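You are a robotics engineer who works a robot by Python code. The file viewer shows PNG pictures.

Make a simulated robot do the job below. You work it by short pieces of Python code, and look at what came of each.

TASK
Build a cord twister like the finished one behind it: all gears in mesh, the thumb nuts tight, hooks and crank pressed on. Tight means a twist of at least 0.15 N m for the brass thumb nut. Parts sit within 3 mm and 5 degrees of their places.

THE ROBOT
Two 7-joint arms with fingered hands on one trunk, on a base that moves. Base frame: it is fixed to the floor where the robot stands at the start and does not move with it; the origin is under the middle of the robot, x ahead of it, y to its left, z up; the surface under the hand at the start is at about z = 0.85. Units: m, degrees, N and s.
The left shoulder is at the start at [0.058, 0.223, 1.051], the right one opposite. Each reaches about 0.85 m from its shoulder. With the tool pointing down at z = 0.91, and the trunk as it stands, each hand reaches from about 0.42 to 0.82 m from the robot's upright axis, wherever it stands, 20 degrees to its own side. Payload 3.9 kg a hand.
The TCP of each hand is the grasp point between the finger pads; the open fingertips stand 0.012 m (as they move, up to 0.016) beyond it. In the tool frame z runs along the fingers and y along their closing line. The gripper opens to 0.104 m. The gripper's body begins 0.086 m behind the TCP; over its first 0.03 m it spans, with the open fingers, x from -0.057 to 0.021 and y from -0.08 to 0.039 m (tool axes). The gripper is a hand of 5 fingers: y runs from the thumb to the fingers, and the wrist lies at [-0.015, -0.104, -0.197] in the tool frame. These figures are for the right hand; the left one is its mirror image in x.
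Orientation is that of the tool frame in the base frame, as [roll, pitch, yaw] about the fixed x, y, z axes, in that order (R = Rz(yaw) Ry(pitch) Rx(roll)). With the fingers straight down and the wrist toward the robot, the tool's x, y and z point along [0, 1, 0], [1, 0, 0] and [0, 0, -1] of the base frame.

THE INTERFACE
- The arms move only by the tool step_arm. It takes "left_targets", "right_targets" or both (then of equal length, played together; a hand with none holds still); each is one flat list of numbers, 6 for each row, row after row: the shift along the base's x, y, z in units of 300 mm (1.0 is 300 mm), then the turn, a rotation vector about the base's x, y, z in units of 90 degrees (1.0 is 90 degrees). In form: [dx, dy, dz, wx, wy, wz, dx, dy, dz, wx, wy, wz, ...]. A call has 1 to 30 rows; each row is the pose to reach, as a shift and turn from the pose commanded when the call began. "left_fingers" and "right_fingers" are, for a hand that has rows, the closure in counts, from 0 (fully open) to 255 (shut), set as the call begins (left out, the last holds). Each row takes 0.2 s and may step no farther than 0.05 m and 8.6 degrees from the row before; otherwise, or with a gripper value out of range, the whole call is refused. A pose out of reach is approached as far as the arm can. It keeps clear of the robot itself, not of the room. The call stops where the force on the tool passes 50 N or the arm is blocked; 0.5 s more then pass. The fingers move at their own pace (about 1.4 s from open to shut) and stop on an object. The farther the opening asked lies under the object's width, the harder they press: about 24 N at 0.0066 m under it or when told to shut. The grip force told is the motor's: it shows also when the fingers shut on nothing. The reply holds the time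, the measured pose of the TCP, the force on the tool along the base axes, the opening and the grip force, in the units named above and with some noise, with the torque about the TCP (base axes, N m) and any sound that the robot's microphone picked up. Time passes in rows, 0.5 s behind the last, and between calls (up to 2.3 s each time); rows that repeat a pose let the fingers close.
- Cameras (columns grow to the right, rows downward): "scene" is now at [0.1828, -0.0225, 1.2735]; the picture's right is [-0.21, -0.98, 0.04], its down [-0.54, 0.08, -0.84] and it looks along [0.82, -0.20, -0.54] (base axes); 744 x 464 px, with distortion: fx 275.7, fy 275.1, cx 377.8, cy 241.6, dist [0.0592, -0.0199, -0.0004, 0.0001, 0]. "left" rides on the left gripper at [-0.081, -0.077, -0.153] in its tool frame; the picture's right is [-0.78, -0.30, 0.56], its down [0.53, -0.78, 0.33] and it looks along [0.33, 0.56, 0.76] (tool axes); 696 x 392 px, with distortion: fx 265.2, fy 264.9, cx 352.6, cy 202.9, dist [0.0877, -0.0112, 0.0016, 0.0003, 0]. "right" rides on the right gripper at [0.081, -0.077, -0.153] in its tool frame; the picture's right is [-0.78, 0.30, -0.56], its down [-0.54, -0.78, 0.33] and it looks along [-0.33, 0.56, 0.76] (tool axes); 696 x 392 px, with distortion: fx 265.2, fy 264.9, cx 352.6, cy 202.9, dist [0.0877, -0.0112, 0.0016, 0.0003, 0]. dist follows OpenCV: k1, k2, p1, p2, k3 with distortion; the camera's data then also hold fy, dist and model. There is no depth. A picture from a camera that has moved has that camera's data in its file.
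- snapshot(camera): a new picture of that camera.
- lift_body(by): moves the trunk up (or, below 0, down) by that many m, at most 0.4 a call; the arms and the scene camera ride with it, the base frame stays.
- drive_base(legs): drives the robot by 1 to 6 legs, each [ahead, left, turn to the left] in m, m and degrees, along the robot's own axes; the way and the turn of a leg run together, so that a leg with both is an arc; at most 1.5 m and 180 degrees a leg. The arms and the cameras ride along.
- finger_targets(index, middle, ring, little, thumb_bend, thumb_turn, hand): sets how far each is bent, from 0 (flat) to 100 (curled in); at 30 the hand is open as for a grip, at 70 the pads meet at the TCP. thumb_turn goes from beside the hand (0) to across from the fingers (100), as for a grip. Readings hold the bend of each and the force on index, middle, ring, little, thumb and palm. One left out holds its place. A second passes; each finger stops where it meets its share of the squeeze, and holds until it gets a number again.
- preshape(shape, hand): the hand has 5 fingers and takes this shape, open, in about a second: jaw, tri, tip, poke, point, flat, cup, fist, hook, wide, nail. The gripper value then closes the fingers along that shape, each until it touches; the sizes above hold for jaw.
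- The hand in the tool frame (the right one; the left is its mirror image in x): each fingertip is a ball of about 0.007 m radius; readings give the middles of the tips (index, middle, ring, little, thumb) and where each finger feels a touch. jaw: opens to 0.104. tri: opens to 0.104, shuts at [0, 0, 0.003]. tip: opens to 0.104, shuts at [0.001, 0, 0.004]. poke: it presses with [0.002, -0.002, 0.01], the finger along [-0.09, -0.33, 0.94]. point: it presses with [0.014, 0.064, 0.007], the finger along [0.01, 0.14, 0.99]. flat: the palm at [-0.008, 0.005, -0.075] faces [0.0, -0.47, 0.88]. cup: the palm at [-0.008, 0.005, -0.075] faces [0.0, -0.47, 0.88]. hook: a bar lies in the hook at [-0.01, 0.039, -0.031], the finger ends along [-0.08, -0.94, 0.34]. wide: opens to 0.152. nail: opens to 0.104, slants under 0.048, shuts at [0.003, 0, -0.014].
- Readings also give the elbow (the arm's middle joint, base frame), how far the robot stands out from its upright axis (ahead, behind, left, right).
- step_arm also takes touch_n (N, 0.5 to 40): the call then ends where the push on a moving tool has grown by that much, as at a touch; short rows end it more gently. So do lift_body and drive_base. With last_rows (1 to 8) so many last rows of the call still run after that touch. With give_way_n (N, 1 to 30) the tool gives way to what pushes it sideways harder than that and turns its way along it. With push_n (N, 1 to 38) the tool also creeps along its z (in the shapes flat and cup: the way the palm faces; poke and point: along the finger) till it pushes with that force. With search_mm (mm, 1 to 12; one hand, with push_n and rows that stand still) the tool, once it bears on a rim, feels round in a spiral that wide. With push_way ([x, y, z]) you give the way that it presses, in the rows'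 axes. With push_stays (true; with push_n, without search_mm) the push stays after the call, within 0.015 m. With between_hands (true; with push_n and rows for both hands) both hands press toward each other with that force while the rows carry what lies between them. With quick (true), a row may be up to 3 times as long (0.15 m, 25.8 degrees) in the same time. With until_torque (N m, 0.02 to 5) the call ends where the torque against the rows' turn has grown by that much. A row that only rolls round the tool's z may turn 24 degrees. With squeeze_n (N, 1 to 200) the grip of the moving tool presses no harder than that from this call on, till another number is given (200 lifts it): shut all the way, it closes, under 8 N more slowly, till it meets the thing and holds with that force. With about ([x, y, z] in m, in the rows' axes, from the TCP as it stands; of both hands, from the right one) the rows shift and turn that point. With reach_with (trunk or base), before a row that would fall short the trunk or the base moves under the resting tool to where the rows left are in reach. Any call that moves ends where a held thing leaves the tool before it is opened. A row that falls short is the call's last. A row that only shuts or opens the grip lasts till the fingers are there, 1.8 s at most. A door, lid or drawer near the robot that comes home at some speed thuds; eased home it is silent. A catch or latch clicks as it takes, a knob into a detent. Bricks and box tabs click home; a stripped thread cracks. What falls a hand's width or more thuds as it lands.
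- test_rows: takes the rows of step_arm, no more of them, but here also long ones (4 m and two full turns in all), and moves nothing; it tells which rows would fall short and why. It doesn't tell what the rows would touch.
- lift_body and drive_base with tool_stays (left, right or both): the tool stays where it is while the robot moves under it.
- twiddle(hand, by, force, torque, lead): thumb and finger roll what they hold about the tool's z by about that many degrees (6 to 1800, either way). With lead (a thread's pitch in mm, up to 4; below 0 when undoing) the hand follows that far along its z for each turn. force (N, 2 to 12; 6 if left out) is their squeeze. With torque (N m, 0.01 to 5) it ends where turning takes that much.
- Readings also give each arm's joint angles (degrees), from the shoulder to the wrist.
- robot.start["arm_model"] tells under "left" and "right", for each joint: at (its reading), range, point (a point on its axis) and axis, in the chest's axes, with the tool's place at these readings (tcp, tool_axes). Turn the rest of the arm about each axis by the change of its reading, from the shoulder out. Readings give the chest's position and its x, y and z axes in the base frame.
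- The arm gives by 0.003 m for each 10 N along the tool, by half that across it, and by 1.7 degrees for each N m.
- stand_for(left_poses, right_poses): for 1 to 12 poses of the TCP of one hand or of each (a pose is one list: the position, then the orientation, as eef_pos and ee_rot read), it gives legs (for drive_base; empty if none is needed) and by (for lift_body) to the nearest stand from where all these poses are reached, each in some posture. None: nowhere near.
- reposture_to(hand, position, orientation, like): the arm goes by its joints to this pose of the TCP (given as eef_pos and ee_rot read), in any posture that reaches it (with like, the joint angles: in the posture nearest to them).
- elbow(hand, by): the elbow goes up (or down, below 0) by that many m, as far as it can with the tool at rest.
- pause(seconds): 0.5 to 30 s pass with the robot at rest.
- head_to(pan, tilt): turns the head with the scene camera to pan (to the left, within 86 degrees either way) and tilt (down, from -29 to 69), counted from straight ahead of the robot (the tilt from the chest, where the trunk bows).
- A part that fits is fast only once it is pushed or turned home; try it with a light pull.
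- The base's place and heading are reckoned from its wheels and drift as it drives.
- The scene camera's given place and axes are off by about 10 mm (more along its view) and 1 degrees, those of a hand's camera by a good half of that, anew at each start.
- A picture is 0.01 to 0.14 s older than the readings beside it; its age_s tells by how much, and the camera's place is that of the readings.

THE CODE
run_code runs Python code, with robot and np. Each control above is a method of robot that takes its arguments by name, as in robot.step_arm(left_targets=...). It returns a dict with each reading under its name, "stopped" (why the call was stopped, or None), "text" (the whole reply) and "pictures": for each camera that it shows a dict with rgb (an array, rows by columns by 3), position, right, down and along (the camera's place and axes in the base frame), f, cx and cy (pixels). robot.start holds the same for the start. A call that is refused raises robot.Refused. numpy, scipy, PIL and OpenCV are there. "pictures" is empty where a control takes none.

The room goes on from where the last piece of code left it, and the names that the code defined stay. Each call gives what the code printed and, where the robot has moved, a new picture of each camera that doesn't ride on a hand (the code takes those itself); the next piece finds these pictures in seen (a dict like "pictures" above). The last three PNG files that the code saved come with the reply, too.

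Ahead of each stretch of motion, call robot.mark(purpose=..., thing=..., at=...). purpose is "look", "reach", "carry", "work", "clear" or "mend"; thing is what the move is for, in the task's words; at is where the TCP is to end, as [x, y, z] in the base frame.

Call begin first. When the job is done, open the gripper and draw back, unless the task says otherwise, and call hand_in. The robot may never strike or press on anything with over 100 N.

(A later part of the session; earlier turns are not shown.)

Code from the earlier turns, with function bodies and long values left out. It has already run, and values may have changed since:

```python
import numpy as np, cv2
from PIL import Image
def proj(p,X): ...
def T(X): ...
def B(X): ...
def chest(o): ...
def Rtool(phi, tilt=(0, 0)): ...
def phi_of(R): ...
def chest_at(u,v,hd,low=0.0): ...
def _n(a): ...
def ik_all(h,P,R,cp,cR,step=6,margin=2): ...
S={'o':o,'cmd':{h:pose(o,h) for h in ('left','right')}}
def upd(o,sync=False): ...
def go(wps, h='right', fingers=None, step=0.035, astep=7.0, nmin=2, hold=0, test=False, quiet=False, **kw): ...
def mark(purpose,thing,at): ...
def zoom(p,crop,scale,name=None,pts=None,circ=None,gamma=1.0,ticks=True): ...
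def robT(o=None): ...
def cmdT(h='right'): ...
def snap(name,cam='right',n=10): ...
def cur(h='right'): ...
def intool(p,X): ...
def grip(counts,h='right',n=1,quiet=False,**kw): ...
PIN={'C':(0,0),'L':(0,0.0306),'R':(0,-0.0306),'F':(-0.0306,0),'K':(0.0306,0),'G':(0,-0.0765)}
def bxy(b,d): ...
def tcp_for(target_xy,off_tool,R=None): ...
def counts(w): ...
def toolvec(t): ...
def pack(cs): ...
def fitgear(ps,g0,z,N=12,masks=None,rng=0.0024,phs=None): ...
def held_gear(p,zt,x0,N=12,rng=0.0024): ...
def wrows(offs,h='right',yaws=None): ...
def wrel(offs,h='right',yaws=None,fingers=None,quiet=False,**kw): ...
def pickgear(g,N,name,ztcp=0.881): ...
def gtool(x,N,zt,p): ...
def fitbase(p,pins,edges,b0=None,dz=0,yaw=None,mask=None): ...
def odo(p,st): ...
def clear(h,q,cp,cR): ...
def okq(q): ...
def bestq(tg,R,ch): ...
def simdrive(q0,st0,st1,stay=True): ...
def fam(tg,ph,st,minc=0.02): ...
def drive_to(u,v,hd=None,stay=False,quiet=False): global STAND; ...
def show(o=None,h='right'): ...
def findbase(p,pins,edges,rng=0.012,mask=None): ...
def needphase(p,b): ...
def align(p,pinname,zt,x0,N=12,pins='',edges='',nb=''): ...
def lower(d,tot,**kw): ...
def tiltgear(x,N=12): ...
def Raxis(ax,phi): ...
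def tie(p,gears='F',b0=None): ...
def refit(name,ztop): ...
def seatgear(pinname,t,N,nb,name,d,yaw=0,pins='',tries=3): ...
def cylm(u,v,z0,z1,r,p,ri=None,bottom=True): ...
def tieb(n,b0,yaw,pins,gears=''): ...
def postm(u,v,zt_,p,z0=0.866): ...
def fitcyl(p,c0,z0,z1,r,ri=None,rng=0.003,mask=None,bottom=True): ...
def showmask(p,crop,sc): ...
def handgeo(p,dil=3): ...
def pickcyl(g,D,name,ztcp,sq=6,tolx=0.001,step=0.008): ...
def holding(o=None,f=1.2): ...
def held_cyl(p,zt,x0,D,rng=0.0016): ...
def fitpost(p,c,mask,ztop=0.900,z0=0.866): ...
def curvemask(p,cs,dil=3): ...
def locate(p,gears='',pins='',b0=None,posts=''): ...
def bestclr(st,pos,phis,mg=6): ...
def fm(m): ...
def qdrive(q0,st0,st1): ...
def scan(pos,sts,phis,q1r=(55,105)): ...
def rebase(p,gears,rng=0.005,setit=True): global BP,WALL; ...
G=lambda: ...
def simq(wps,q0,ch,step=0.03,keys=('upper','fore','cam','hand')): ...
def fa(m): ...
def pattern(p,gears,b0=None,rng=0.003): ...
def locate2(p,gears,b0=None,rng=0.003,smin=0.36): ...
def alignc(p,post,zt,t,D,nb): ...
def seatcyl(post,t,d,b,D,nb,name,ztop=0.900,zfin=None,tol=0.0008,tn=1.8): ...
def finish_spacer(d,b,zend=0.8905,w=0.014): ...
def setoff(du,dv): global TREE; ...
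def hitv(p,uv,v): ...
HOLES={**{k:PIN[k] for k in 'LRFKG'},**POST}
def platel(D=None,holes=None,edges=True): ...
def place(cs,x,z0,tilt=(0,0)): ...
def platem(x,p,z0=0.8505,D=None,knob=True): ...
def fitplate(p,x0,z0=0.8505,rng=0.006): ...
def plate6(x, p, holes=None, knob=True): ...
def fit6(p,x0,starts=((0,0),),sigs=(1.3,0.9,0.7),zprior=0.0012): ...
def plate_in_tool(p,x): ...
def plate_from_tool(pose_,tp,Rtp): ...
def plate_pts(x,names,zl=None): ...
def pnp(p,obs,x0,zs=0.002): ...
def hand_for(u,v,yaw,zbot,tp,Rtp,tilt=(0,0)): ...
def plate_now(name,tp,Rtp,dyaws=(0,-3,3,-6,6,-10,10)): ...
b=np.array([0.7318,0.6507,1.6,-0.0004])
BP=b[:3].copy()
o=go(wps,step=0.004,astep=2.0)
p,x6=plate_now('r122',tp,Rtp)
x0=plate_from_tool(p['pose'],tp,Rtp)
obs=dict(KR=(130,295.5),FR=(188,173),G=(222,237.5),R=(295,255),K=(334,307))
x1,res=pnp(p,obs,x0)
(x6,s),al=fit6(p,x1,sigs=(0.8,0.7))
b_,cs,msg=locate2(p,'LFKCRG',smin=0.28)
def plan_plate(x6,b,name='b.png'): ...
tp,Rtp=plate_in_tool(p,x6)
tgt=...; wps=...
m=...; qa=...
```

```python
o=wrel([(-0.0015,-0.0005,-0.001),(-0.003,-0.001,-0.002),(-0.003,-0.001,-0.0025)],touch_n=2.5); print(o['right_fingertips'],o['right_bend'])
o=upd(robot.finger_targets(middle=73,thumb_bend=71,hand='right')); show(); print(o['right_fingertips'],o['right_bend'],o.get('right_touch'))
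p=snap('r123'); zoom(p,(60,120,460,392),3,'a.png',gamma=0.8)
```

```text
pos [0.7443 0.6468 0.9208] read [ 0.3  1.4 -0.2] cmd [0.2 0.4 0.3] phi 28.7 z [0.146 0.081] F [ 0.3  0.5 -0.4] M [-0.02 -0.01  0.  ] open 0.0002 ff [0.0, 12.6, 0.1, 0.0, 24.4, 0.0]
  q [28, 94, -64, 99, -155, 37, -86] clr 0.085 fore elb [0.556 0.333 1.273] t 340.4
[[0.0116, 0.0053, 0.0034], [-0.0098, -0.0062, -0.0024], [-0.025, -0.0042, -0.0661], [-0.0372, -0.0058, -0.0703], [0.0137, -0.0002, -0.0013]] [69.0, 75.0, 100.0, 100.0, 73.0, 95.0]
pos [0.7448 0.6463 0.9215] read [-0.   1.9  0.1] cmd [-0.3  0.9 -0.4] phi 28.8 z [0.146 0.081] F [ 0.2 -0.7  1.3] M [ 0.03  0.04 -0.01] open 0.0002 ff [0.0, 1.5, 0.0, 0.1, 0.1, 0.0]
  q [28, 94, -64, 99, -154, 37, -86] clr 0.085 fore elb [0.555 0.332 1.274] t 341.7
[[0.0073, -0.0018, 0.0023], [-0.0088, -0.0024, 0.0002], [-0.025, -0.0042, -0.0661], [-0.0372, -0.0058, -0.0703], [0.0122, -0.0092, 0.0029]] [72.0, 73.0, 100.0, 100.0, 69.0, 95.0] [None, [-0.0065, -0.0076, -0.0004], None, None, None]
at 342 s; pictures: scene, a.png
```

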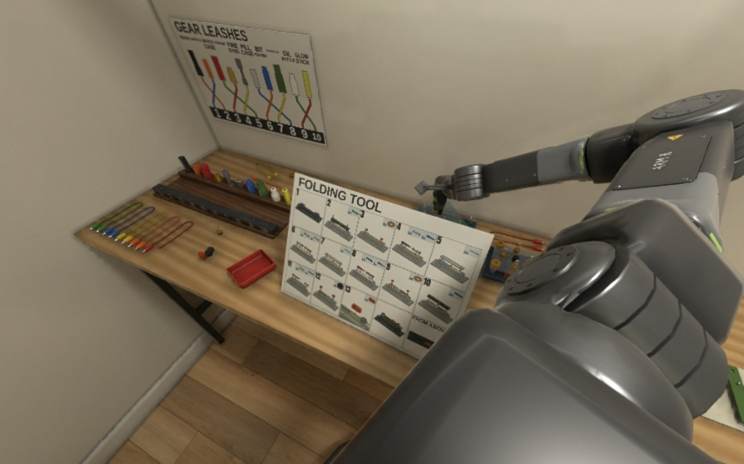

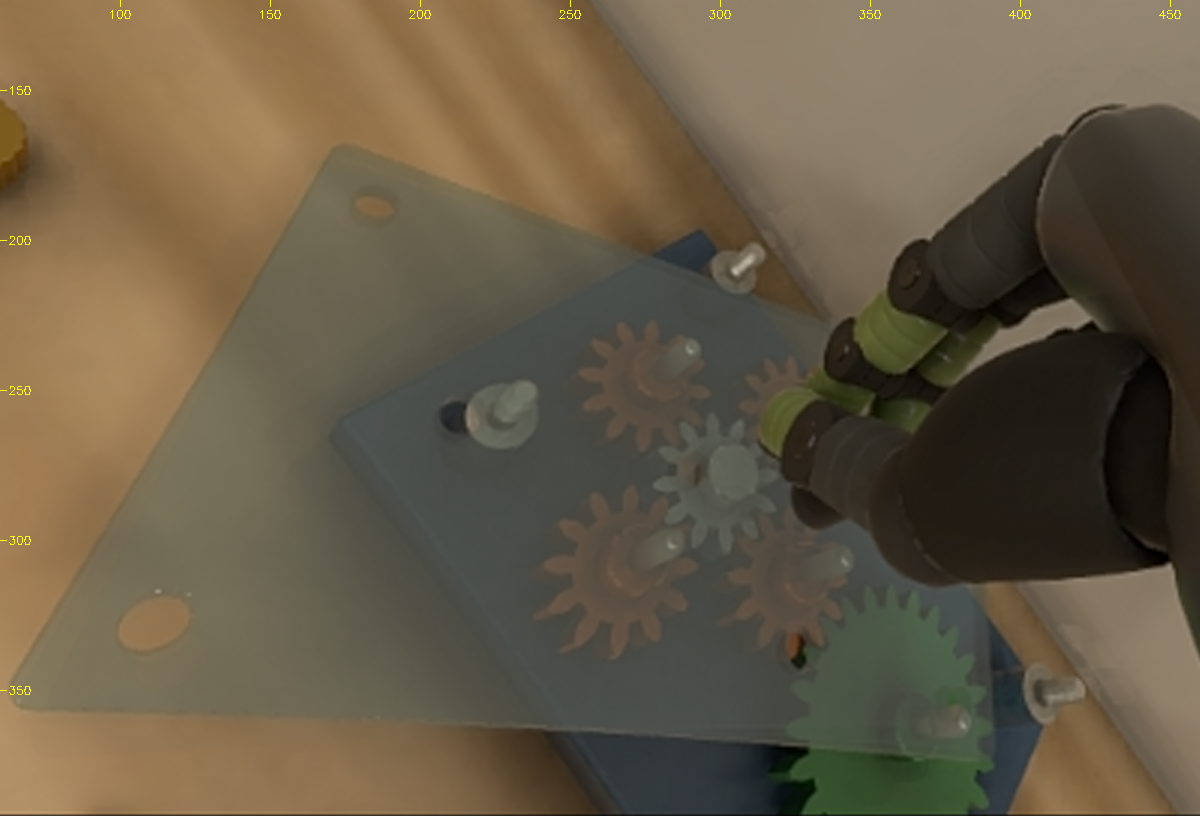

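```python
x0=x6.copy(); x0[3]=0.9165
obs=dict(KR=(111,328),FR=(185,189),G=(212,259),K=(325,337))
x1,res=pnp(p,obs,x0); print(x1.round(4),res)
(x6,s),al=fit6(p,x1,sigs=(0.8,0.7)); print(x6.round(4),s); print(dict(zip(HOLES,plate_pts(x6,HOLES,0).round(4).tolist())))
b_,cs,msg=locate2(p,'LFKCRG',smin=0.28); print(b_,msg); print(intool(p,(x6[0],x6[1],x6[3])))
zoom(p,(40,120,440,392),3,'a.png',circ=[proj(p,B(c)) for c in plate6(x6,p)],gamma=0.8); plan_plate(x6,b)
```

```text
[   0.731     0.6356 -138.7368    0.9187    2.2079    2.7704] [-0.1 -0.  -0.   0.   0.2  0.2 -0.1 -0.1]
[   0.7308    0.6344 -138.5481    0.9194    0.8648    4.9646] 0.2394433008810565
{'L': [0.7521, 0.6123, 0.9052], 'R': [0.7118, 0.6579, 0.9042], 'F': [0.7546, 0.6551, 0.9073], 'K': [0.7093, 0.615, 0.9021], 'G': [0.6819, 0.6918, 0.9036], 'FL': [0.7867, 0.6273, 0.9084], 'KL': [0.7328, 0.5796, 0.9022], 'FR': [0.6916, 0.7351, 0.9063], 'KR': [0.6377, 0.6874, 0.9]}
[0.73259205 0.64971883 1.63949494 0.00021157]  L0.29 F0.30 K0.17 C0.35 R0.30 G0.26 res 0.03
[-0.00371864 -0.01802759 -0.00097705]
at 342 s; pictures: a.png, b.png
```

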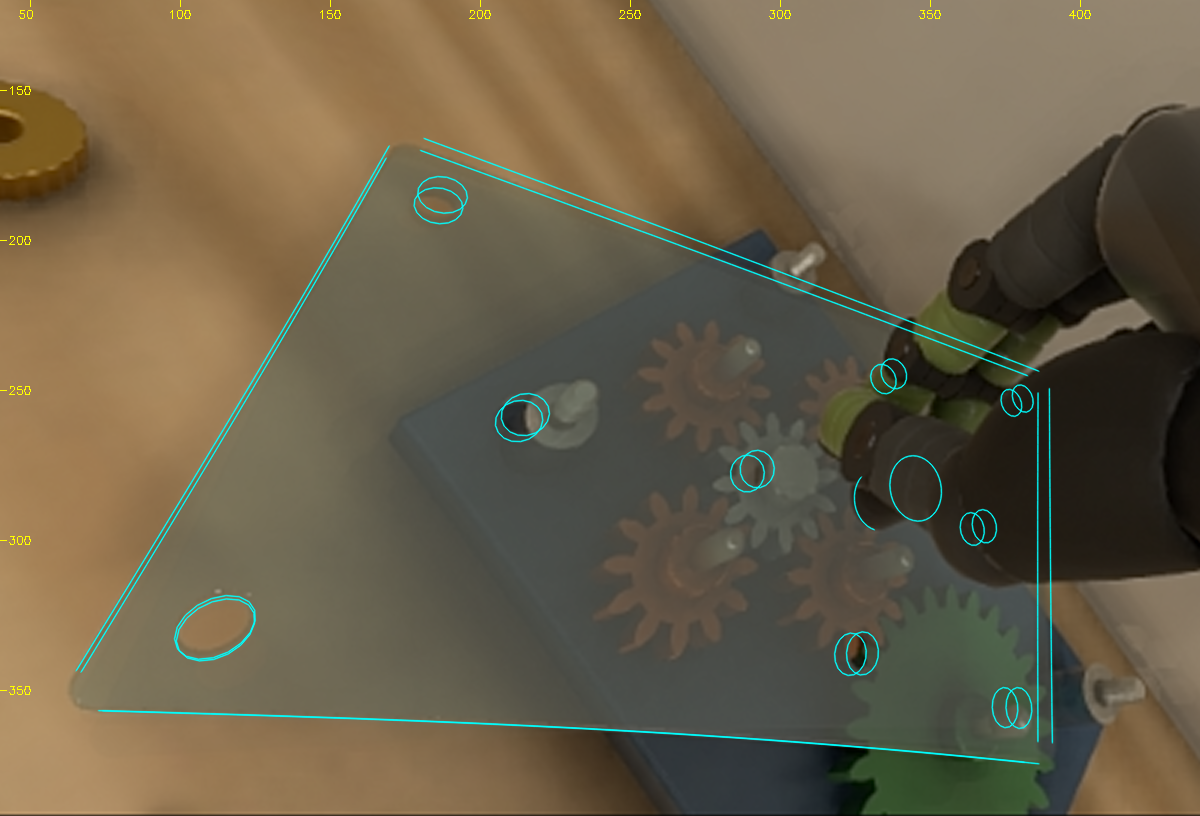

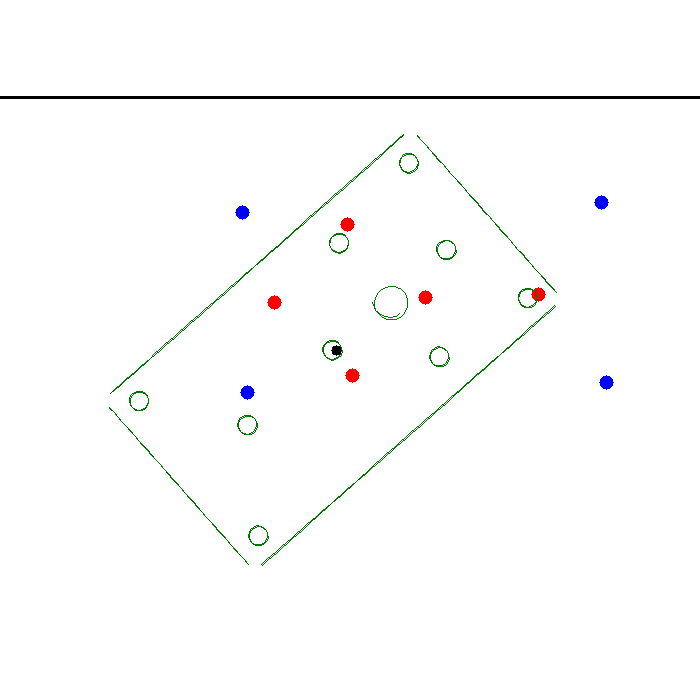

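```python
yv=toolvec([0,1,0]); yv[2]=0; c=cmdT()
o=wrel([yv*0.0015+[0,0,0.001],yv*0.002+[0,0,0.005],yv*0.002+[0,0,0.012],yv*0.001+[0,0,0.022],[-0.002,-0.002,0.03]]); print(o.get('right_touch'))
wps=[((0.731,0.636,0.958),-5),((0.731,0.635,0.948),-48)]
qa,m=simq(wps+[((0.731,0.635,0.921),-48)],S['o']['right_joint angles'],chest(S['o']),0.01); print(qa.round(0),fa(m))
p=snap('r124'); (x6,s),al=fit6(p,[0.731,0.635,-138.5,0.917,0,0],starts=((0,0),(1,3)),sigs=(1.4,1.0,0.7)); print(x6.round(4),s)
zoom(p,(40,120,440,392),3,'a.png',circ=[proj(p,B(c)) for c in plate6(x6,p)],gamma=0.8); plan_plate(x6,b)
```

```text
pos [0.7418 0.6447 0.9505] read [ 0.8  1.2 -0.5] cmd [0.7 0.5 0.6] phi 28.8 z [0.146 0.083] F [-0.2  0.1  0.2] M [0.01 0.01 0.  ] open 0.0002 ff [0.0, 0.1, 0.1, 0.0, 0.1, 0.1]
  q [29, 98, -62, 102, -150, 38, -89] clr 0.091 fore elb [0.551 0.323 1.292] t 343.3
None
[  40.   71.  -50.   82. -134.  101.  -56.] 0.053u e0.000 j6:11 q6:41 dq5 up53 fo65 ha96 ca99 fi126 wa50
[   0.7284    0.6351 -140.8233    0.9182    0.2115    1.1954] 0.31656938663313344
at 343 s; pictures: scene, a.png, b.png
```

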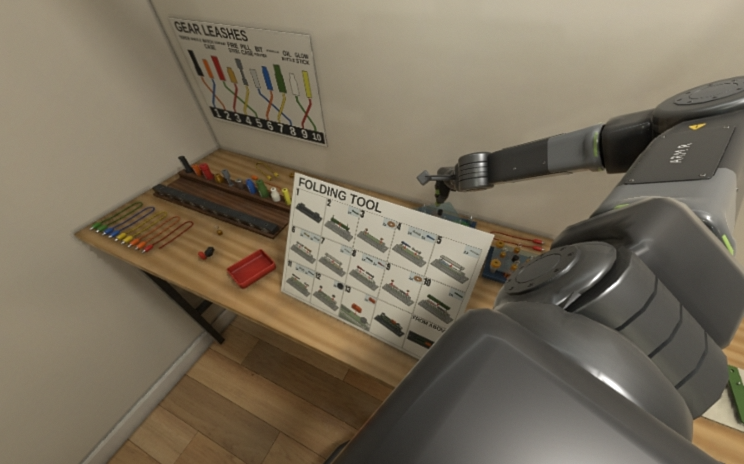

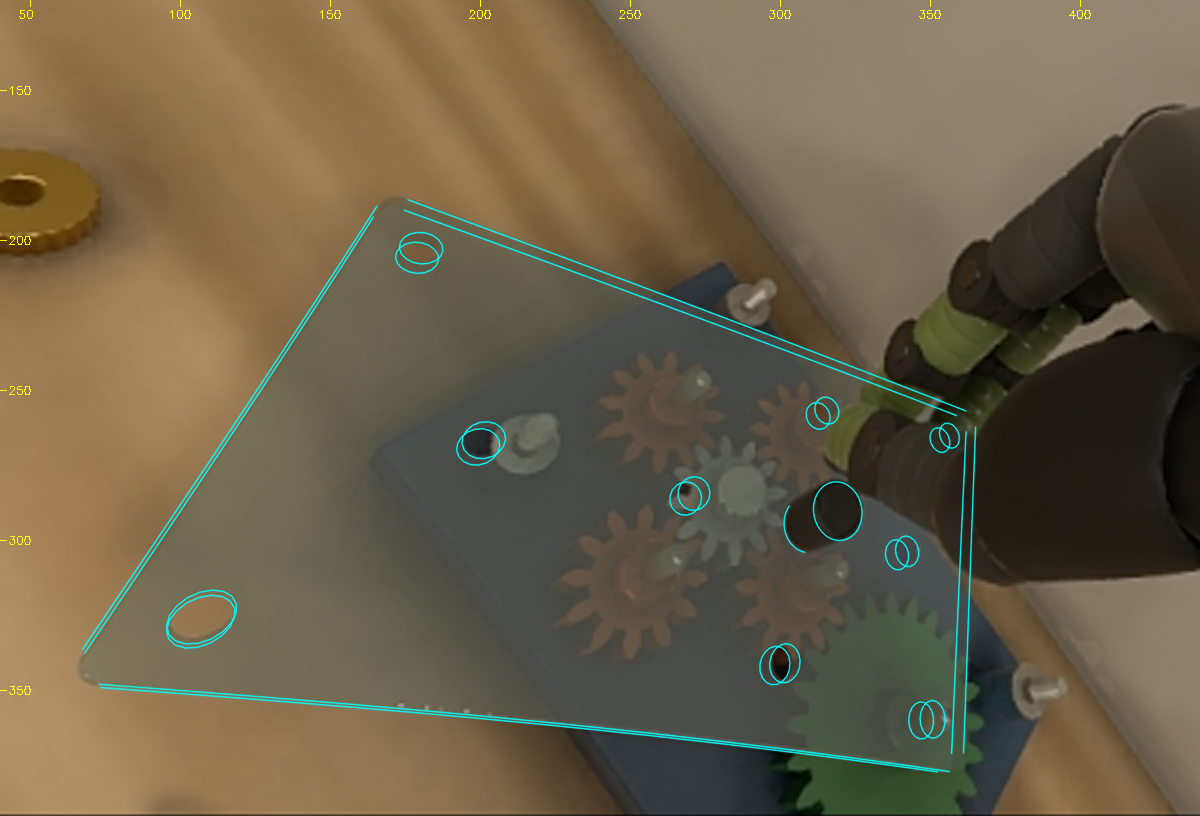

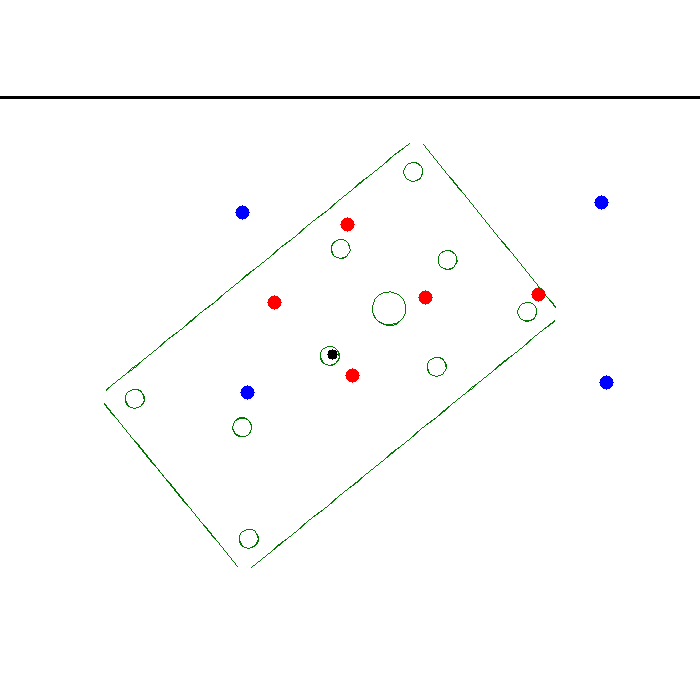

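```python
phi=-51; xy=tcp_for(x6,[-0.0006,0.0015,0],Rtool(phi)); mark('mend','top plate',(xy[0],xy[1],0.9215))
o=go([((xy[0]+0.003,xy[1]+0.002,0.957),-10),((xy[0],xy[1],0.946),phi),((xy[0],xy[1],0.941),phi)],fingers=counts(0.024),step=0.01,astep=7.5); print(o['right_shape'],o['right_fingertips'],o['right_bend'])
p=snap('r125'); (x6,s),al=fit6(p,x6,sigs=(1.4,1.0,0.7)); print(x6.round(4),s,intool(p,(x6[0],x6[1],x6[3])))
b_,cs,msg=locate2(p,'LFKCRG',smin=0.28); print(b_,msg)
zoom(p,(200,150,460,392),4,'a.png',circ=[proj(p,B(c)) for c in plate6(x6,p)],gamma=0.8)
```

```text
pos [0.7284 0.6353 0.9414] read [ 0.   0.5 -0.8] cmd [-0.5  1.3 -0.4] phi -51.2 z [-0.006 -0.   ] F [-0.8  0.1  0. ] M [-0.   -0.03 -0.03] open 0.022 ff [0.0, 0.0, 0.0, 0.1, 0.1, 0.1]
  q [41, 71, -48, 82, -133, 106, -55] clr 0.046 wall elb [0.563 0.42  1.181] t 346.9
tri [[0.0087, 0.019, 0.0039], [-0.0089, 0.0189, 0.0041], [-0.0258, -0.0071, -0.0555], [-0.0371, -0.008, -0.0619], [0.0007, -0.0199, 0.0037]] [60.0, 61.0, 95.0, 96.0, 61.0, 100.0]
[   0.7286    0.6349 -140.7406    0.9182    1.3153   -1.7472] 0.25853845402405345 [-0.00006861  0.0005279   0.02327353]
[0.73127474 0.6492863  1.48662201 0.0008572 ]  L0.42 F0.30 K0.49 C0.37 R0.36 G0.27 res 0.07
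at 347 s; pictures: scene, a.png
```

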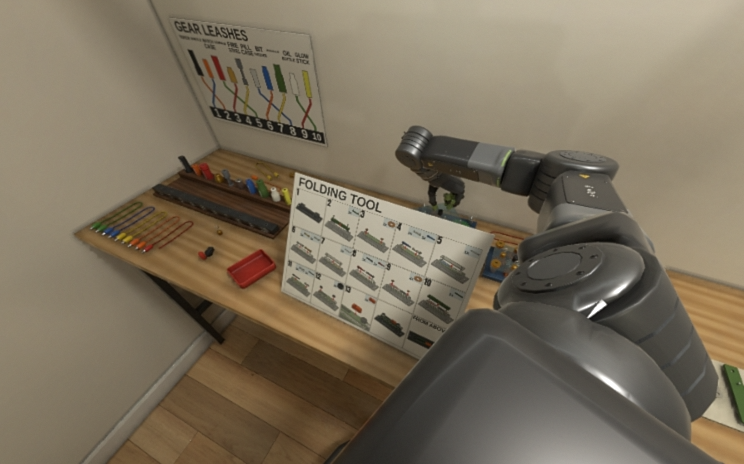

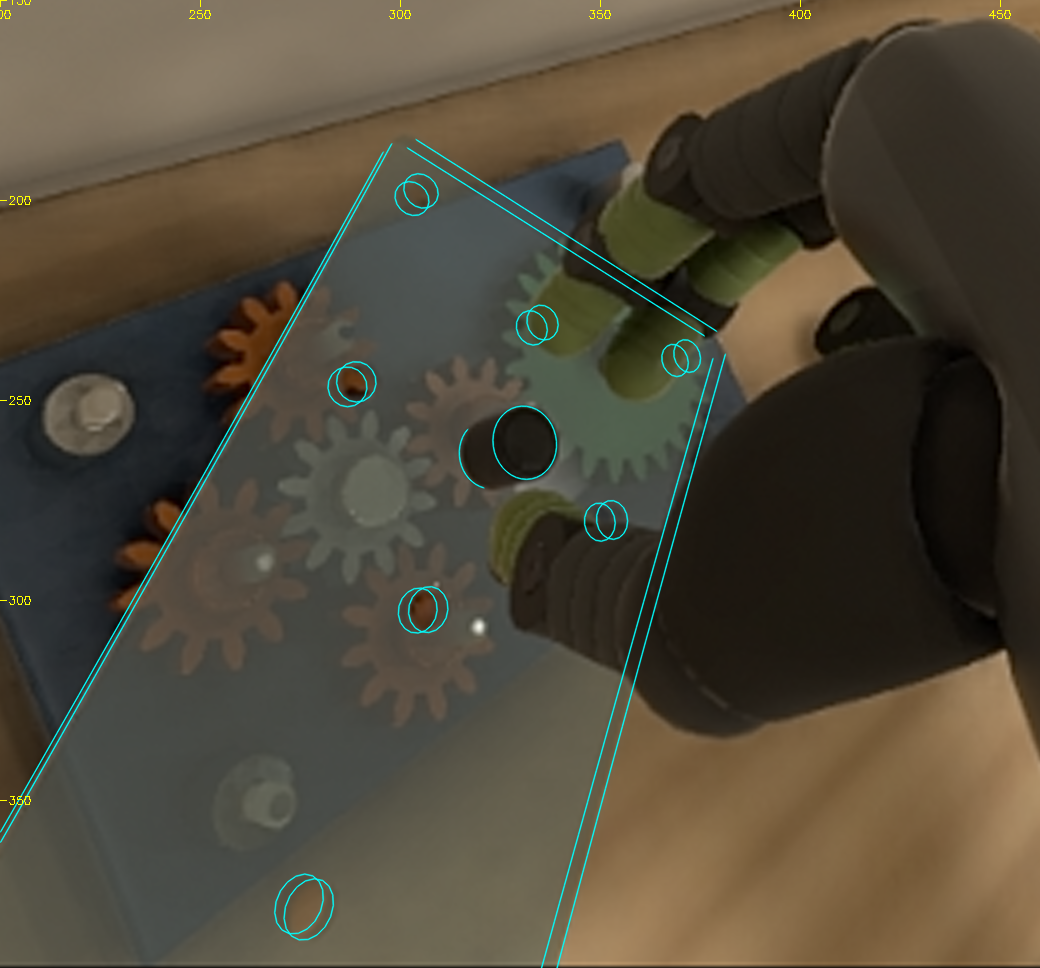

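```python
t=intool(p,(x6[0],x6[1],x6[3])); d=toolvec([t[0]+0.0006,t[1]-0.001,0])[:2]-0.5*(cmdT()-cur())[:2]; dz=0.9218-cur()[2]+0.0003
o=go([(cmdT()+[d[0],d[1],dz*0.4],None),(cmdT()+[d[0],d[1],dz],None)],step=0.006,touch_n=2.5)
p=snap('r126'); (x6,s),al=fit6(p,x6,sigs=(1.0,0.7)); t=intool(p,(x6[0],x6[1],x6[3])); print(x6.round(4),s,t)
if abs(t[0]+0.0006)<0.0016 and abs(t[1]-0.001)<0.0025:
    o=grip(249,squeeze_n=10); print(o['right_fingertips'],o.get('right_touch'),o['right_grasp_force'])
    p=snap('r127'); (x6,s),al=fit6(p,x6,sigs=(1.2,0.9,0.7)); t=intool(p,(x6[0],x6[1],x6[3])); print(x6.round(4),s,t)
zoom(p,(200,150,460,392),4,'a.png',circ=[proj(p,B(c)) for c in plate6(x6,p)],gamma=0.8)
```

```text
pos [0.7284 0.6353 0.9234] read [-0.1  0.7 -0.7] cmd [-0.1  1.4 -1.8] phi -51.2 z [-0.006  0.001] F [ 0.9 -0.2  0.4] M [-0.02  0.01  0.01] open 0.022 ff [0.0, 0.0, 0.0, 0.0, 0.0, 0.1]
  q [40, 70, -49, 81, -133, 103, -54] clr 0.046 wall elb [0.562 0.423 1.175] t 348.5
[   0.7288    0.6361 -140.7631    0.9175    1.4525   -2.0849] 0.23222764997111978 [ 0.00090002 -0.00038948  0.00593467]
pos [0.728  0.6359 0.923 ] read [ 0.1  0.4 -0.3] cmd [ 0.3  0.8 -1.3] phi -51.2 z [-0.006  0.001] F [-0.3 -0.4 -0.2] M [ 0.    0.03 -0.02] open 0.0066 ff [5.2, 3.2, 0.0, 0.1, 7.8, 0.0]
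  q [40, 70, -49, 81, -133, 103, -54] clr 0.046 wall elb [0.562 0.423 1.175] t 350.0
[[0.0089, 0.0084, 0.004], [-0.0074, 0.0081, 0.0035], [-0.0247, -0.0068, -0.0611], [-0.0361, -0.0077, -0.0681], [0.0004, -0.0119, 0.0033]] [[0.0055, 0.005, 0.0048], [-0.0043, 0.0046, 0.0037], None, None, [-0.0003, -0.0075, 0.003]] 9.8
[   0.7284    0.6358 -136.271     0.917     3.1957   -3.6393] 0.2010751711649071 [0.00029845 0.00040894 0.00603646]
at 350 s; pictures: scene, a.png
```

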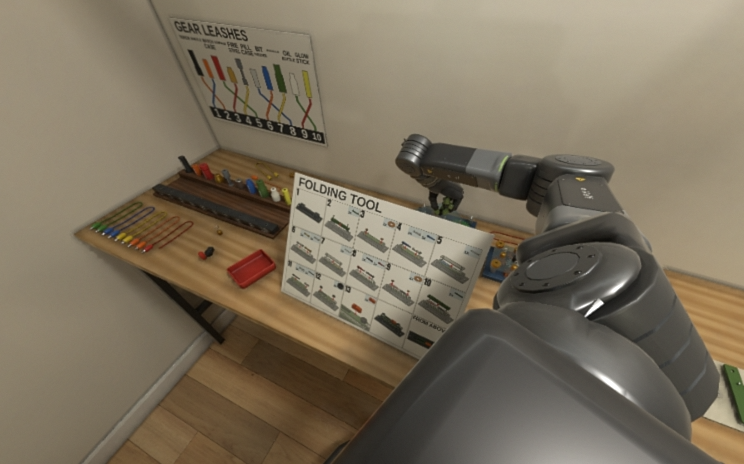

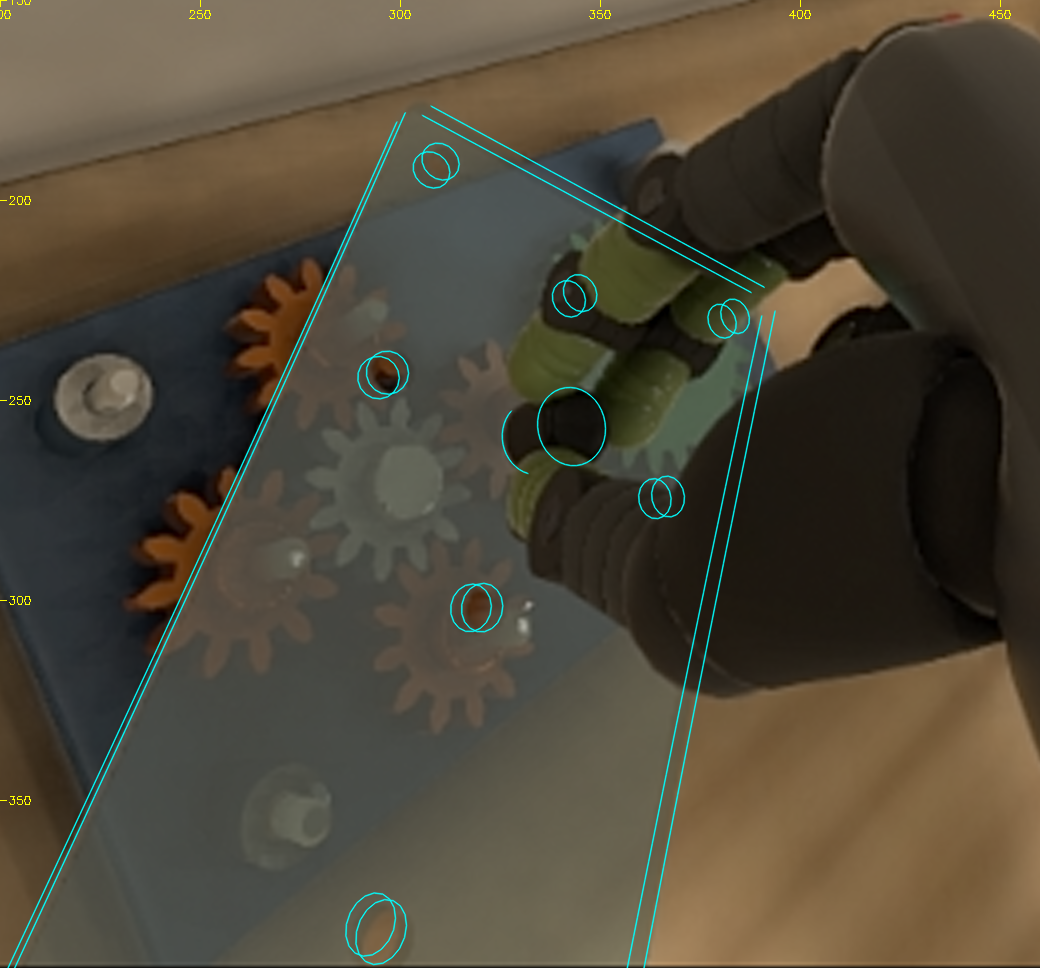

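```python
o=grip(counts(0.012),quiet=True)
o=wrel([(0,0,-0.001),(0,0,-0.0018)],touch_n=2.0,quiet=True); print(cur(),o['stopped'])
o=grip(249,squeeze_n=10); print(o['right_fingertips'],o.get('right_touch'),o['right_grasp_force'])
p=snap('r128'); (x6,s),al=fit6(p,x6,starts=((0,0),(-2,3)),sigs=(1.3,0.9,0.7)); t=intool(p,(x6[0],x6[1],x6[3])); print(x6.round(4),s,t)
zoom(p,(200,150,460,392),4,'a.png',circ=[proj(p,B(c)) for c in plate6(x6,p)],gamma=0.8)
```

```text
[0.72889179 0.63606517 0.92170168] None
pos [0.7285 0.6364 0.9217] read [0.3 1.6 0.2] cmd [-0.2  0.3 -1.8] phi -51.2 z [-0.006 -0.   ] F [-0.1  0.1  0.5] M [0.02 0.02 0.03] open 0.0088 ff [4.5, 2.7, 0.1, 0.0, 5.2, 0.0]
  q [40, 70, -49, 81, -133, 103, -54] clr 0.046 wall elb [0.562 0.424 1.174] t 352.7
[[0.0077, 0.0103, 0.0041], [-0.0086, 0.0107, 0.0028], [-0.0242, -0.0077, -0.0611], [-0.036, -0.0074, -0.067], [0.0003, -0.0101, 0.0019]] [[0.0049, 0.0062, 0.0035], [-0.0051, 0.0063, 0.0027], None, None, [-0.0006, -0.0053, 0.0019]] 6.8
[   0.7287    0.6351 -133.1211    0.9175    4.1841   -3.8045] 0.19920891016430262 [-0.00065318  0.0011865   0.00425438]
at 353 s; pictures: scene, a.png
```

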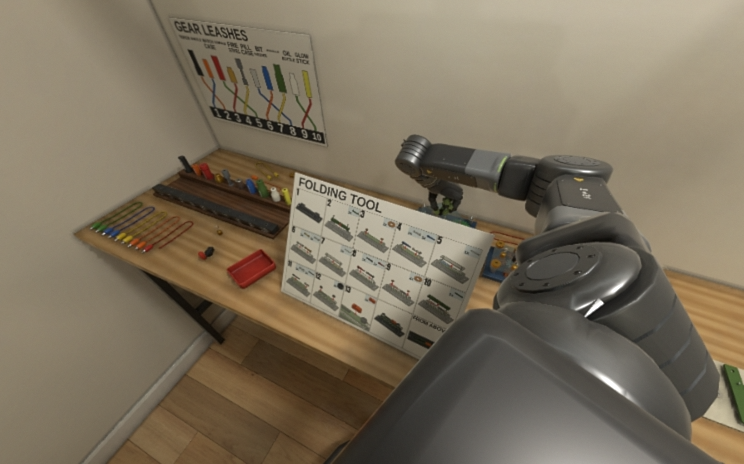

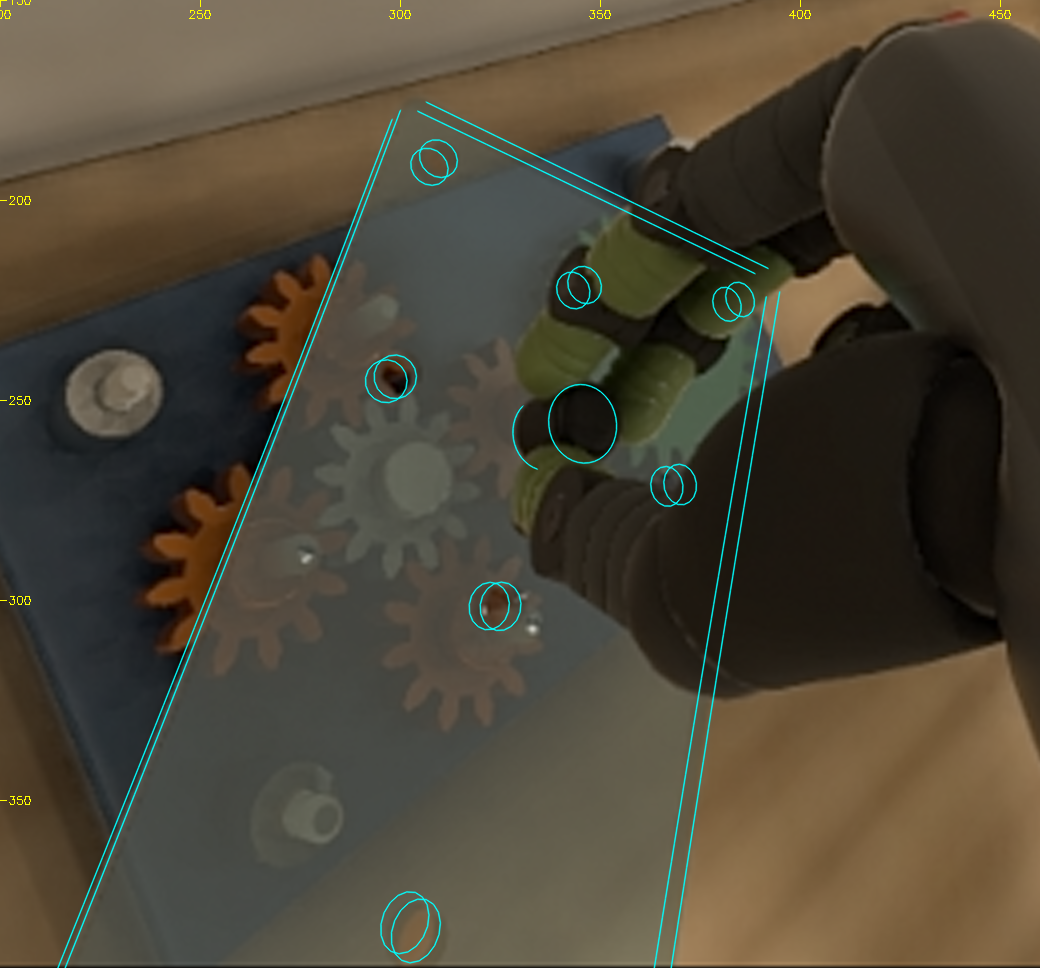

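```python
o=grip(253,squeeze_n=10); print(o['right_fingertips'],o.get('right_touch'),o['right_grasp_force'])
tp,Rtp=plate_in_tool(p,x6)
o=wrel([(0.0005,0.001,0.003),(0.001,0.003,0.007),(0.002,0.005,0.011),(0.003,0.007,0.014)]); print(o['right_fingertips'],o.get('right_touch'),o['right_grasp_force'])
p,x6=plate_now('r129',tp,Rtp); print(plate_pts(x6,HOLES,0)[:,2].round(4))
zoom(p,(200,150,460,392),4,'a.png',circ=[proj(p,B(c)) for c in plate6(x6,p)],gamma=0.8)
s1=snap('s129','scene'); zoom(s1,(380,160,520,270),7,'c.png',gamma=0.8,circ=[proj(s1,B(c)) for c in plate6(x6,s1)])
```

```text
pos [0.7287 0.6367 0.9216] read [0.4 1.2 0.2] cmd [-0.4 -0.  -1.7] phi -51.1 z [-0.006  0.001] F [-0.2  0.1  0.1] M [ 0.01 -0.02  0.02] open 0.0087 ff [4.4, 2.5, 0.0, 0.0, 5.3, 0.0]
  q [40, 70, -49, 81, -133, 103, -54] clr 0.046 wall elb [0.562 0.424 1.174] t 353.0
[[0.0086, 0.0097, 0.004], [-0.0086, 0.0107, 0.0028], [-0.0243, -0.0071, -0.064], [-0.0363, -0.0074, -0.069], [0.0003, -0.0101, 0.0019]] [[0.0043, 0.0063, 0.0044], [-0.0054, 0.006, 0.0029], None, None, [-0.0009, -0.0061, 0.0016]] 6.6
pos [0.7314 0.6446 0.9348] read [-0.1  1.2 -0.4] cmd [-0.1 -0.9 -0.9] phi -51.2 z [-0.005  0.   ] F [ 0.   0.4 -1.2] M [-0.01 -0.05  0.01] open 0.0078 ff [4.4, 3.1, 0.0, 0.1, 6.7, 0.0]
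  q [42, 69, -49, 80, -134, 105, -55] clr 0.043 wall elb [0.562 0.431 1.175] t 354.3
[[0.0086, 0.0097, 0.004], [-0.0086, 0.0107, 0.0028], [-0.0245, -0.0039, -0.066], [-0.0368, -0.0052, -0.07], [-0.0011, -0.0105, 0.0017]] [[0.0049, 0.0054, 0.0042], [-0.0049, 0.0066, 0.0026], None, None, [-0.0005, -0.0049, 0.002]] 10.6
pred [   0.7316    0.6432 -133.1337    0.9305    4.1821   -3.7712] fit [   0.7315    0.6431 -130.0752    0.9309    3.9602   -1.9066] 0.209
[0.9183 0.9141 0.9151 0.9172 0.9109 0.9179 0.9203 0.9079 0.9103]
at 354 s; pictures: scene, a.png, c.png
```

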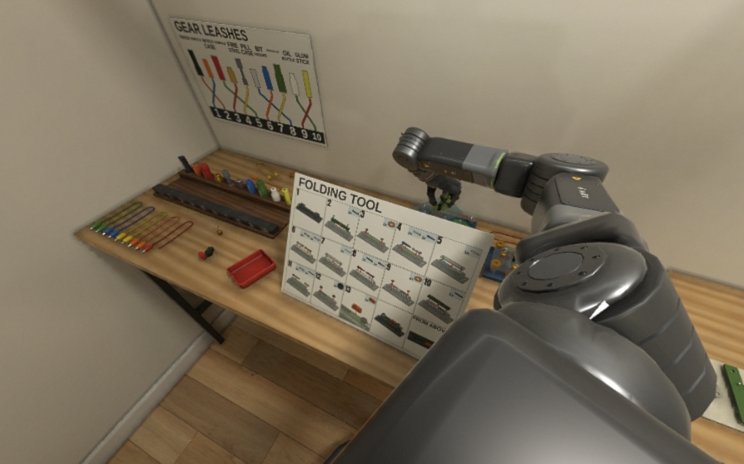

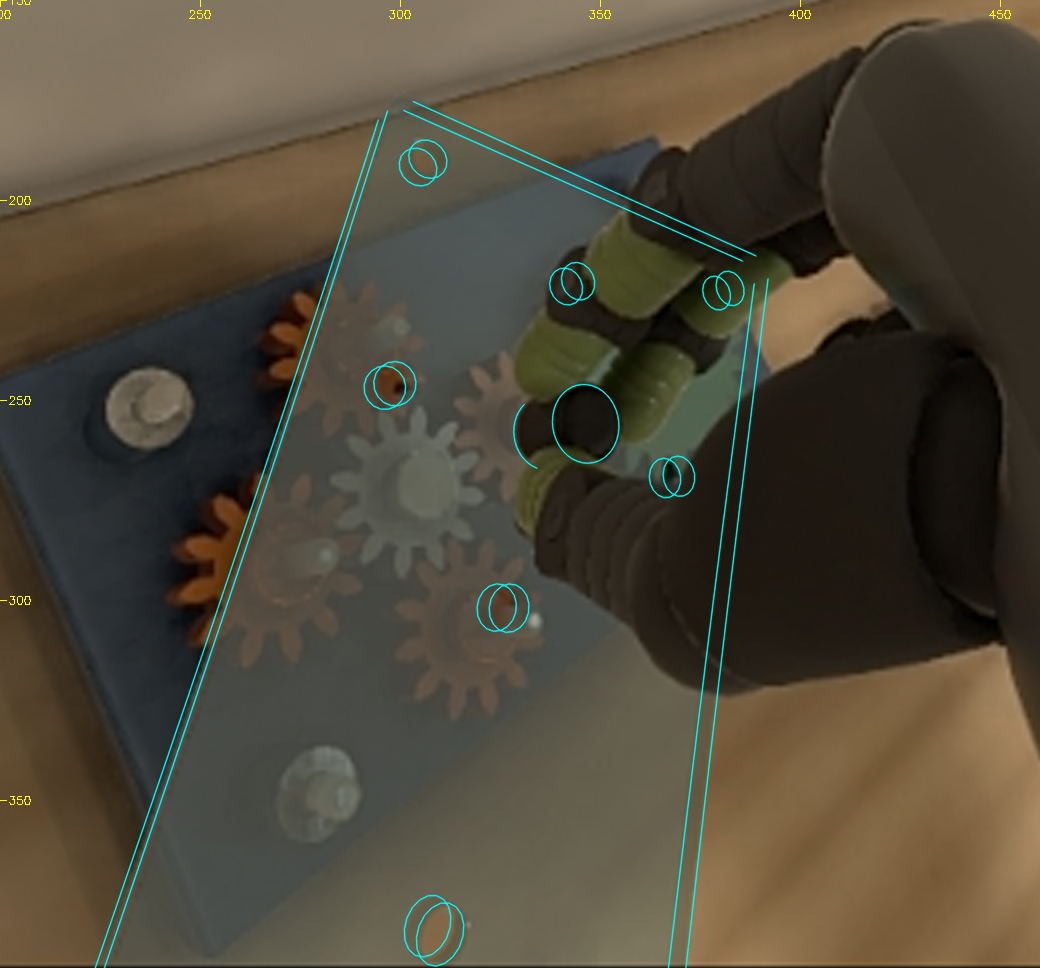

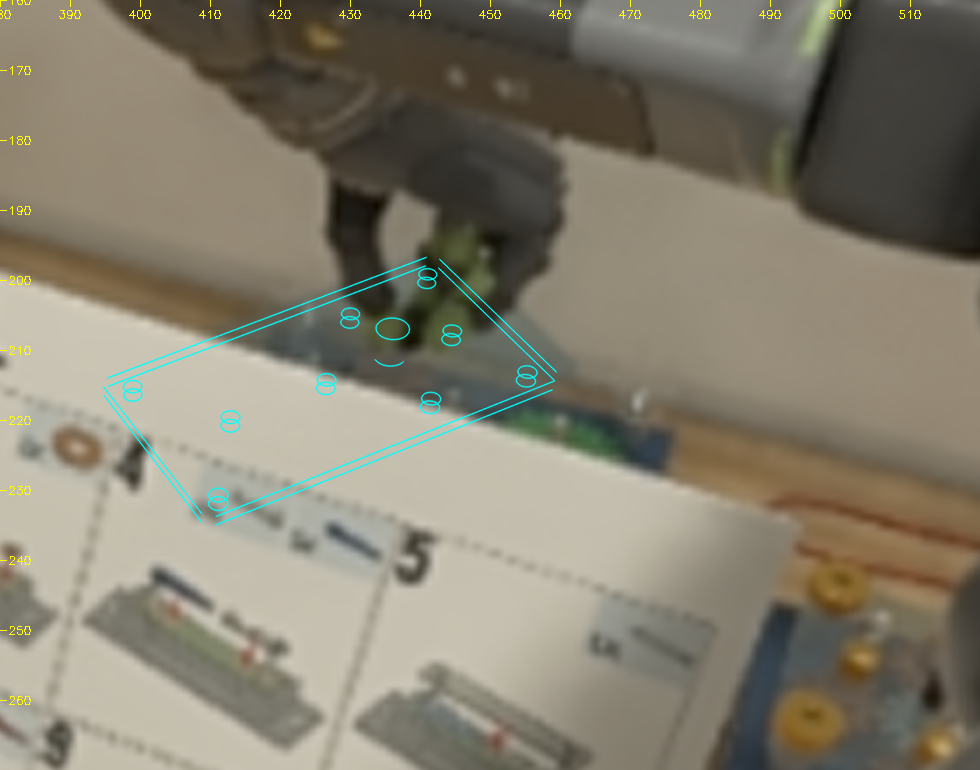

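```python
tp,Rtp=plate_in_tool(p,x6); print(tp)
Pf,Rf=hand_for(BP[0],BP[1],BP[2],0.89,tp,Rtp); print(Pf,phi_of(Rf),T(Rf[:,2]).round(3))
for st in (tuple(robT()),(0.03,0.42,75),(0.03,0.36,80)):
    ch=chest_at(*st); print(np.round(st,2))
    for q in ik_all('right',B(Pf),Rf,*ch,step=8,margin=0):
        c,el=clear('right',q,*ch)
        if min(c['upper'],c['fore'])>0.02 and q[2]<20 and q[0]>-30: print('   ',q.round(0),'up %.3f fore %.3f'%(c['upper'],c['fore']),el)
```

```text
[-0.00084414  0.00124897  0.00384058]
[0.73087011 0.64989609 0.90873847] 80.54103385741686 [-0.028 -0.074 -0.997]
[ 0.03  0.51 70.1 ]
    [  9.  88. -35.  74. 120. -38. -42.] up 0.120 fore 0.128 [0.555 0.35  1.239]
    [  9.  88. -35.  74. -60.  38. 138.] up 0.120 fore 0.128 [0.555 0.35  1.239]
    [-13.  84.  -6.  74. 111. -43. -39.] up 0.114 fore 0.122 [0.55  0.342 1.216]
    [-13.  84.  -6.  74. -69.  43. 141.] up 0.114 fore 0.122 [0.55  0.342 1.216]
    [-14.  79.   2.  74. 103. -48. -37.] up 0.107 fore 0.116 [0.545 0.337 1.193]
    [-14.  79.   2.  74. -77.  48. 143.] up 0.107 fore 0.116 [0.545 0.337 1.193]
    [-13.  74.   7.  74.  96. -53. -36.] up 0.100 fore 0.109 [0.538 0.335 1.17 ]
    [-13.  74.   7.  74. -84.  53. 144.] up 0.100 fore 0.109 [0.538 0.335 1.17 ]
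    [-10.  70.  11.  74.  90. -58. -35.] up 0.092 fore 0.101 [0.531 0.337 1.147]
    [-10.  70.  11.  74. -90.  58. 145.] up 0.092 fore 0.101 [0.531 0.337 1.147]
    [ -8.  65.  15.  74.  84. -62. -36.] up 0.084 fore 0.093 [0.523 0.342 1.125]
    [ -8.  65.  15.  74. -96.  62. 144.] up 0.084 fore 0.093 [0.523 0.342 1.125]
    [ -5.  61.  19.  74.  78. -67. -37.] up 0.075 fore 0.085 [0.515 0.35  1.104]
    [  -5.   61.   19.   74. -102.   67.  143.] up 0.075 fore 0.085 [0.515 0.35  1.104]
[ 0.03  0.42 75.  ]
    [ 102.   83. -134.   70.  128.  -33.  -40.] up 0.145 fore 0.144 [0.575 0.345 1.257]
    [ 102.   83. -134.   70.  -52.   33.  140.] up 0.145 fore 0.144 [0.575 0.345 1.257]
    [ 66.  84. -92.  70. 118. -37. -35.] up 0.142 fore 0.141 [0.573 0.334 1.237]
    [ 66.  84. -92.  70. -62.  37. 145.] up 0.142 fore 0.141 [0.573 0.334 1.237]
    [ 29.  83. -48.  70. 109. -41. -32.] up 0.138 fore 0.137 [0.57  0.326 1.216]
    [ 29.  83. -48.  70. -71.  41. 148.] up 0.138 fore 0.137 [0.57  0.326 1.216]
    [ 12.  79. -25.  70. 101. -46. -30.] up 0.133 fore 0.132 [0.566 0.321 1.194]
    [ 12.  79. -25.  70. -79.  46. 150.] up 0.133 fore 0.132 [0.566 0.321 1.194]
    [  6.  75. -12.  70.  94. -50. -29.] up 0.127 fore 0.127 [0.56  0.318 1.172]
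    [  6.  75. -12.  70. -86.  50. 151.] up 0.127 fore 0.127 [0.56  0.318 1.172]
    [  4.  71.  -3.  70.  88. -55. -29.] up 0.121 fore 0.121 [0.554 0.319 1.151]
    [  4.  71.  -3.  70. -92.  55. 151.] up 0.121 fore 0.121 [0.554 0.319 1.151]
    [  4.  66.   3.  70.  82. -60. -30.] up 0.114 fore 0.114 [0.546 0.322 1.13 ]
    [  4.  66.   3.  70. -98.  60. 150.] up 0.114 fore 0.114 [0.546 0.322 1.13 ]
    [  5.  62.   9.  70.  76. -64. -31.] up 0.106 fore 0.107 [0.537 0.329 1.11 ]
    [   5.   62.    9.   70. -104.   64.  149.] up 0.106 fore 0.107 [0.537 0.329 1.11 ]
    [  7.  58.  14.  70.  70. -69. -32.] up 0.098 fore 0.099 [0.528 0.338 1.091]
    [   7.   58.   14.   70. -110.   69.  148.] up 0.098 fore 0.099 [0.528 0.338 1.091]
    [  9.  53.  19.  70.  64. -73. -34.] up 0.089 fore 0.091 [0.519 0.35  1.074]
    [   9.   53.   19.   70. -116.   73.  146.] up 0.089 fore 0.091 [0.519 0.35  1.074]
[ 0.03  0.36 80.  ]
    [  93.   82. -124.   65.  127.  -34.  -36.] up 0.155 fore 0.146 [0.58  0.338 1.25 ]
    [  93.   82. -124.   65.  -53.   34.  144.] up 0.155 fore 0.146 [0.58  0.338 1.25 ]
    [ 62.  83. -87.  65. 117. -37. -32.] up 0.153 fore 0.144 [0.579 0.328 1.232]
    [ 62.  83. -87.  65. -63.  37. 148.] up 0.153 fore 0.144 [0.579 0.328 1.232]
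    [ 33.  82. -52.  65. 108. -41. -30.] up 0.150 fore 0.141 [0.576 0.32  1.212]
    [ 33.  82. -52.  65. -72.  41. 150.] up 0.150 fore 0.141 [0.576 0.32  1.212]
    [ 18.  78. -30.  65. 100. -46. -28.] up 0.145 fore 0.137 [0.572 0.315 1.192]
    [ 18.  78. -30.  65. -80.  46. 152.] up 0.145 fore 0.137 [0.572 0.315 1.192]
    [ 11.  75. -16.  65.  93. -50. -27.] up 0.140 fore 0.132 [0.567 0.313 1.171]
    [ 11.  75. -16.  65. -87.  50. 153.] up 0.140 fore 0.132 [0.567 0.313 1.171]
    [  8.  70.  -7.  65.  87. -55. -27.] up 0.134 fore 0.127 [0.561 0.313 1.151]
    [  8.  70.  -7.  65. -93.  55. 153.] up 0.134 fore 0.127 [0.561 0.313 1.151]
    [  8.  66.   1.  65.  80. -59. -28.] up 0.128 fore 0.121 [0.554 0.316 1.131]
    [   8.   66.    1.   65. -100.   59.  152.] up 0.128 fore 0.121 [0.554 0.316 1.131]
    [  9.  62.   7.  65.  74. -63. -29.] up 0.120 fore 0.114 [0.545 0.322 1.113]
    [   9.   62.    7.   65. -106.   63.  151.] up 0.120 fore 0.114 [0.545 0.322 1.113]
    [ 10.  58.  13.  65.  68. -68. -31.] up 0.112 fore 0.106 [0.536 0.33  1.095]
    [  10.   58.   13.   65. -112.   68.  149.] up 0.112 fore 0.106 [0.536 0.33  1.095]
    [ 12.  54.  18.  65.  62. -72. -33.] up 0.103 fore 0.098 [0.527 0.341 1.08 ]
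    [  12.   54.   18.   65. -118.   72.  147.] up 0.103 fore 0.098 [0.527 0.341 1.08 ]
at 354 s; pictures: none, as the robot has not moved
```

```python
q0=np.array(S['o']['right_joint angles']); ch0=chest(S['o'])
for yaw in (-40,-35,-30,-25):
    wps=[hand_for(BP[0]+0.004,BP[1]+0.002,-100,0.918,tp,Rtp),hand_for(BP[0]+0.003,BP[1]+0.003,-60,0.917,tp,Rtp),hand_for(BP[0]+0.003,BP[1]+0.003,yaw,0.914,tp,Rtp),hand_for(BP[0]+0.003,BP[1]+0.003,yaw,0.903,tp,Rtp)]
    qa,m=simq(wps,q0,ch0,0.01); print(yaw,round(phi_of(wps[-1][1])),qa.round(0),fa(m))
plan_plate(np.array([BP[0]+0.003,BP[1]+0.003,-35,0.918,0,0]),b)
```

```text
-40 39 [  29.   92.  -56.   90. -114.   36. -133.] 0.049u e0.000 j6:11 q6:36 dq7 up49 fo66 ha116 ca118 fi140 wa47
-35 44 [  28.   92.  -56.   89. -108.   34. -142.] 0.049u e0.000 j6:11 q6:33 dq8 up49 fo66 ha116 ca117 fi140 wa47
-30 49 [  28.   93.  -56.   88. -102.   32. -152.] 0.049u e0.000 j6:11 q6:31 dq9 up49 fo66 ha116 ca117 fi140 wa47
-25 54 [  28.   93.  -56.   86.  -94.   30. -164.] 0.049u e0.000 j7:7 q6:30 dq10 up49 fo66 ha116 ca117 fi140 wa47
at 354 s; pictures: b.png
```

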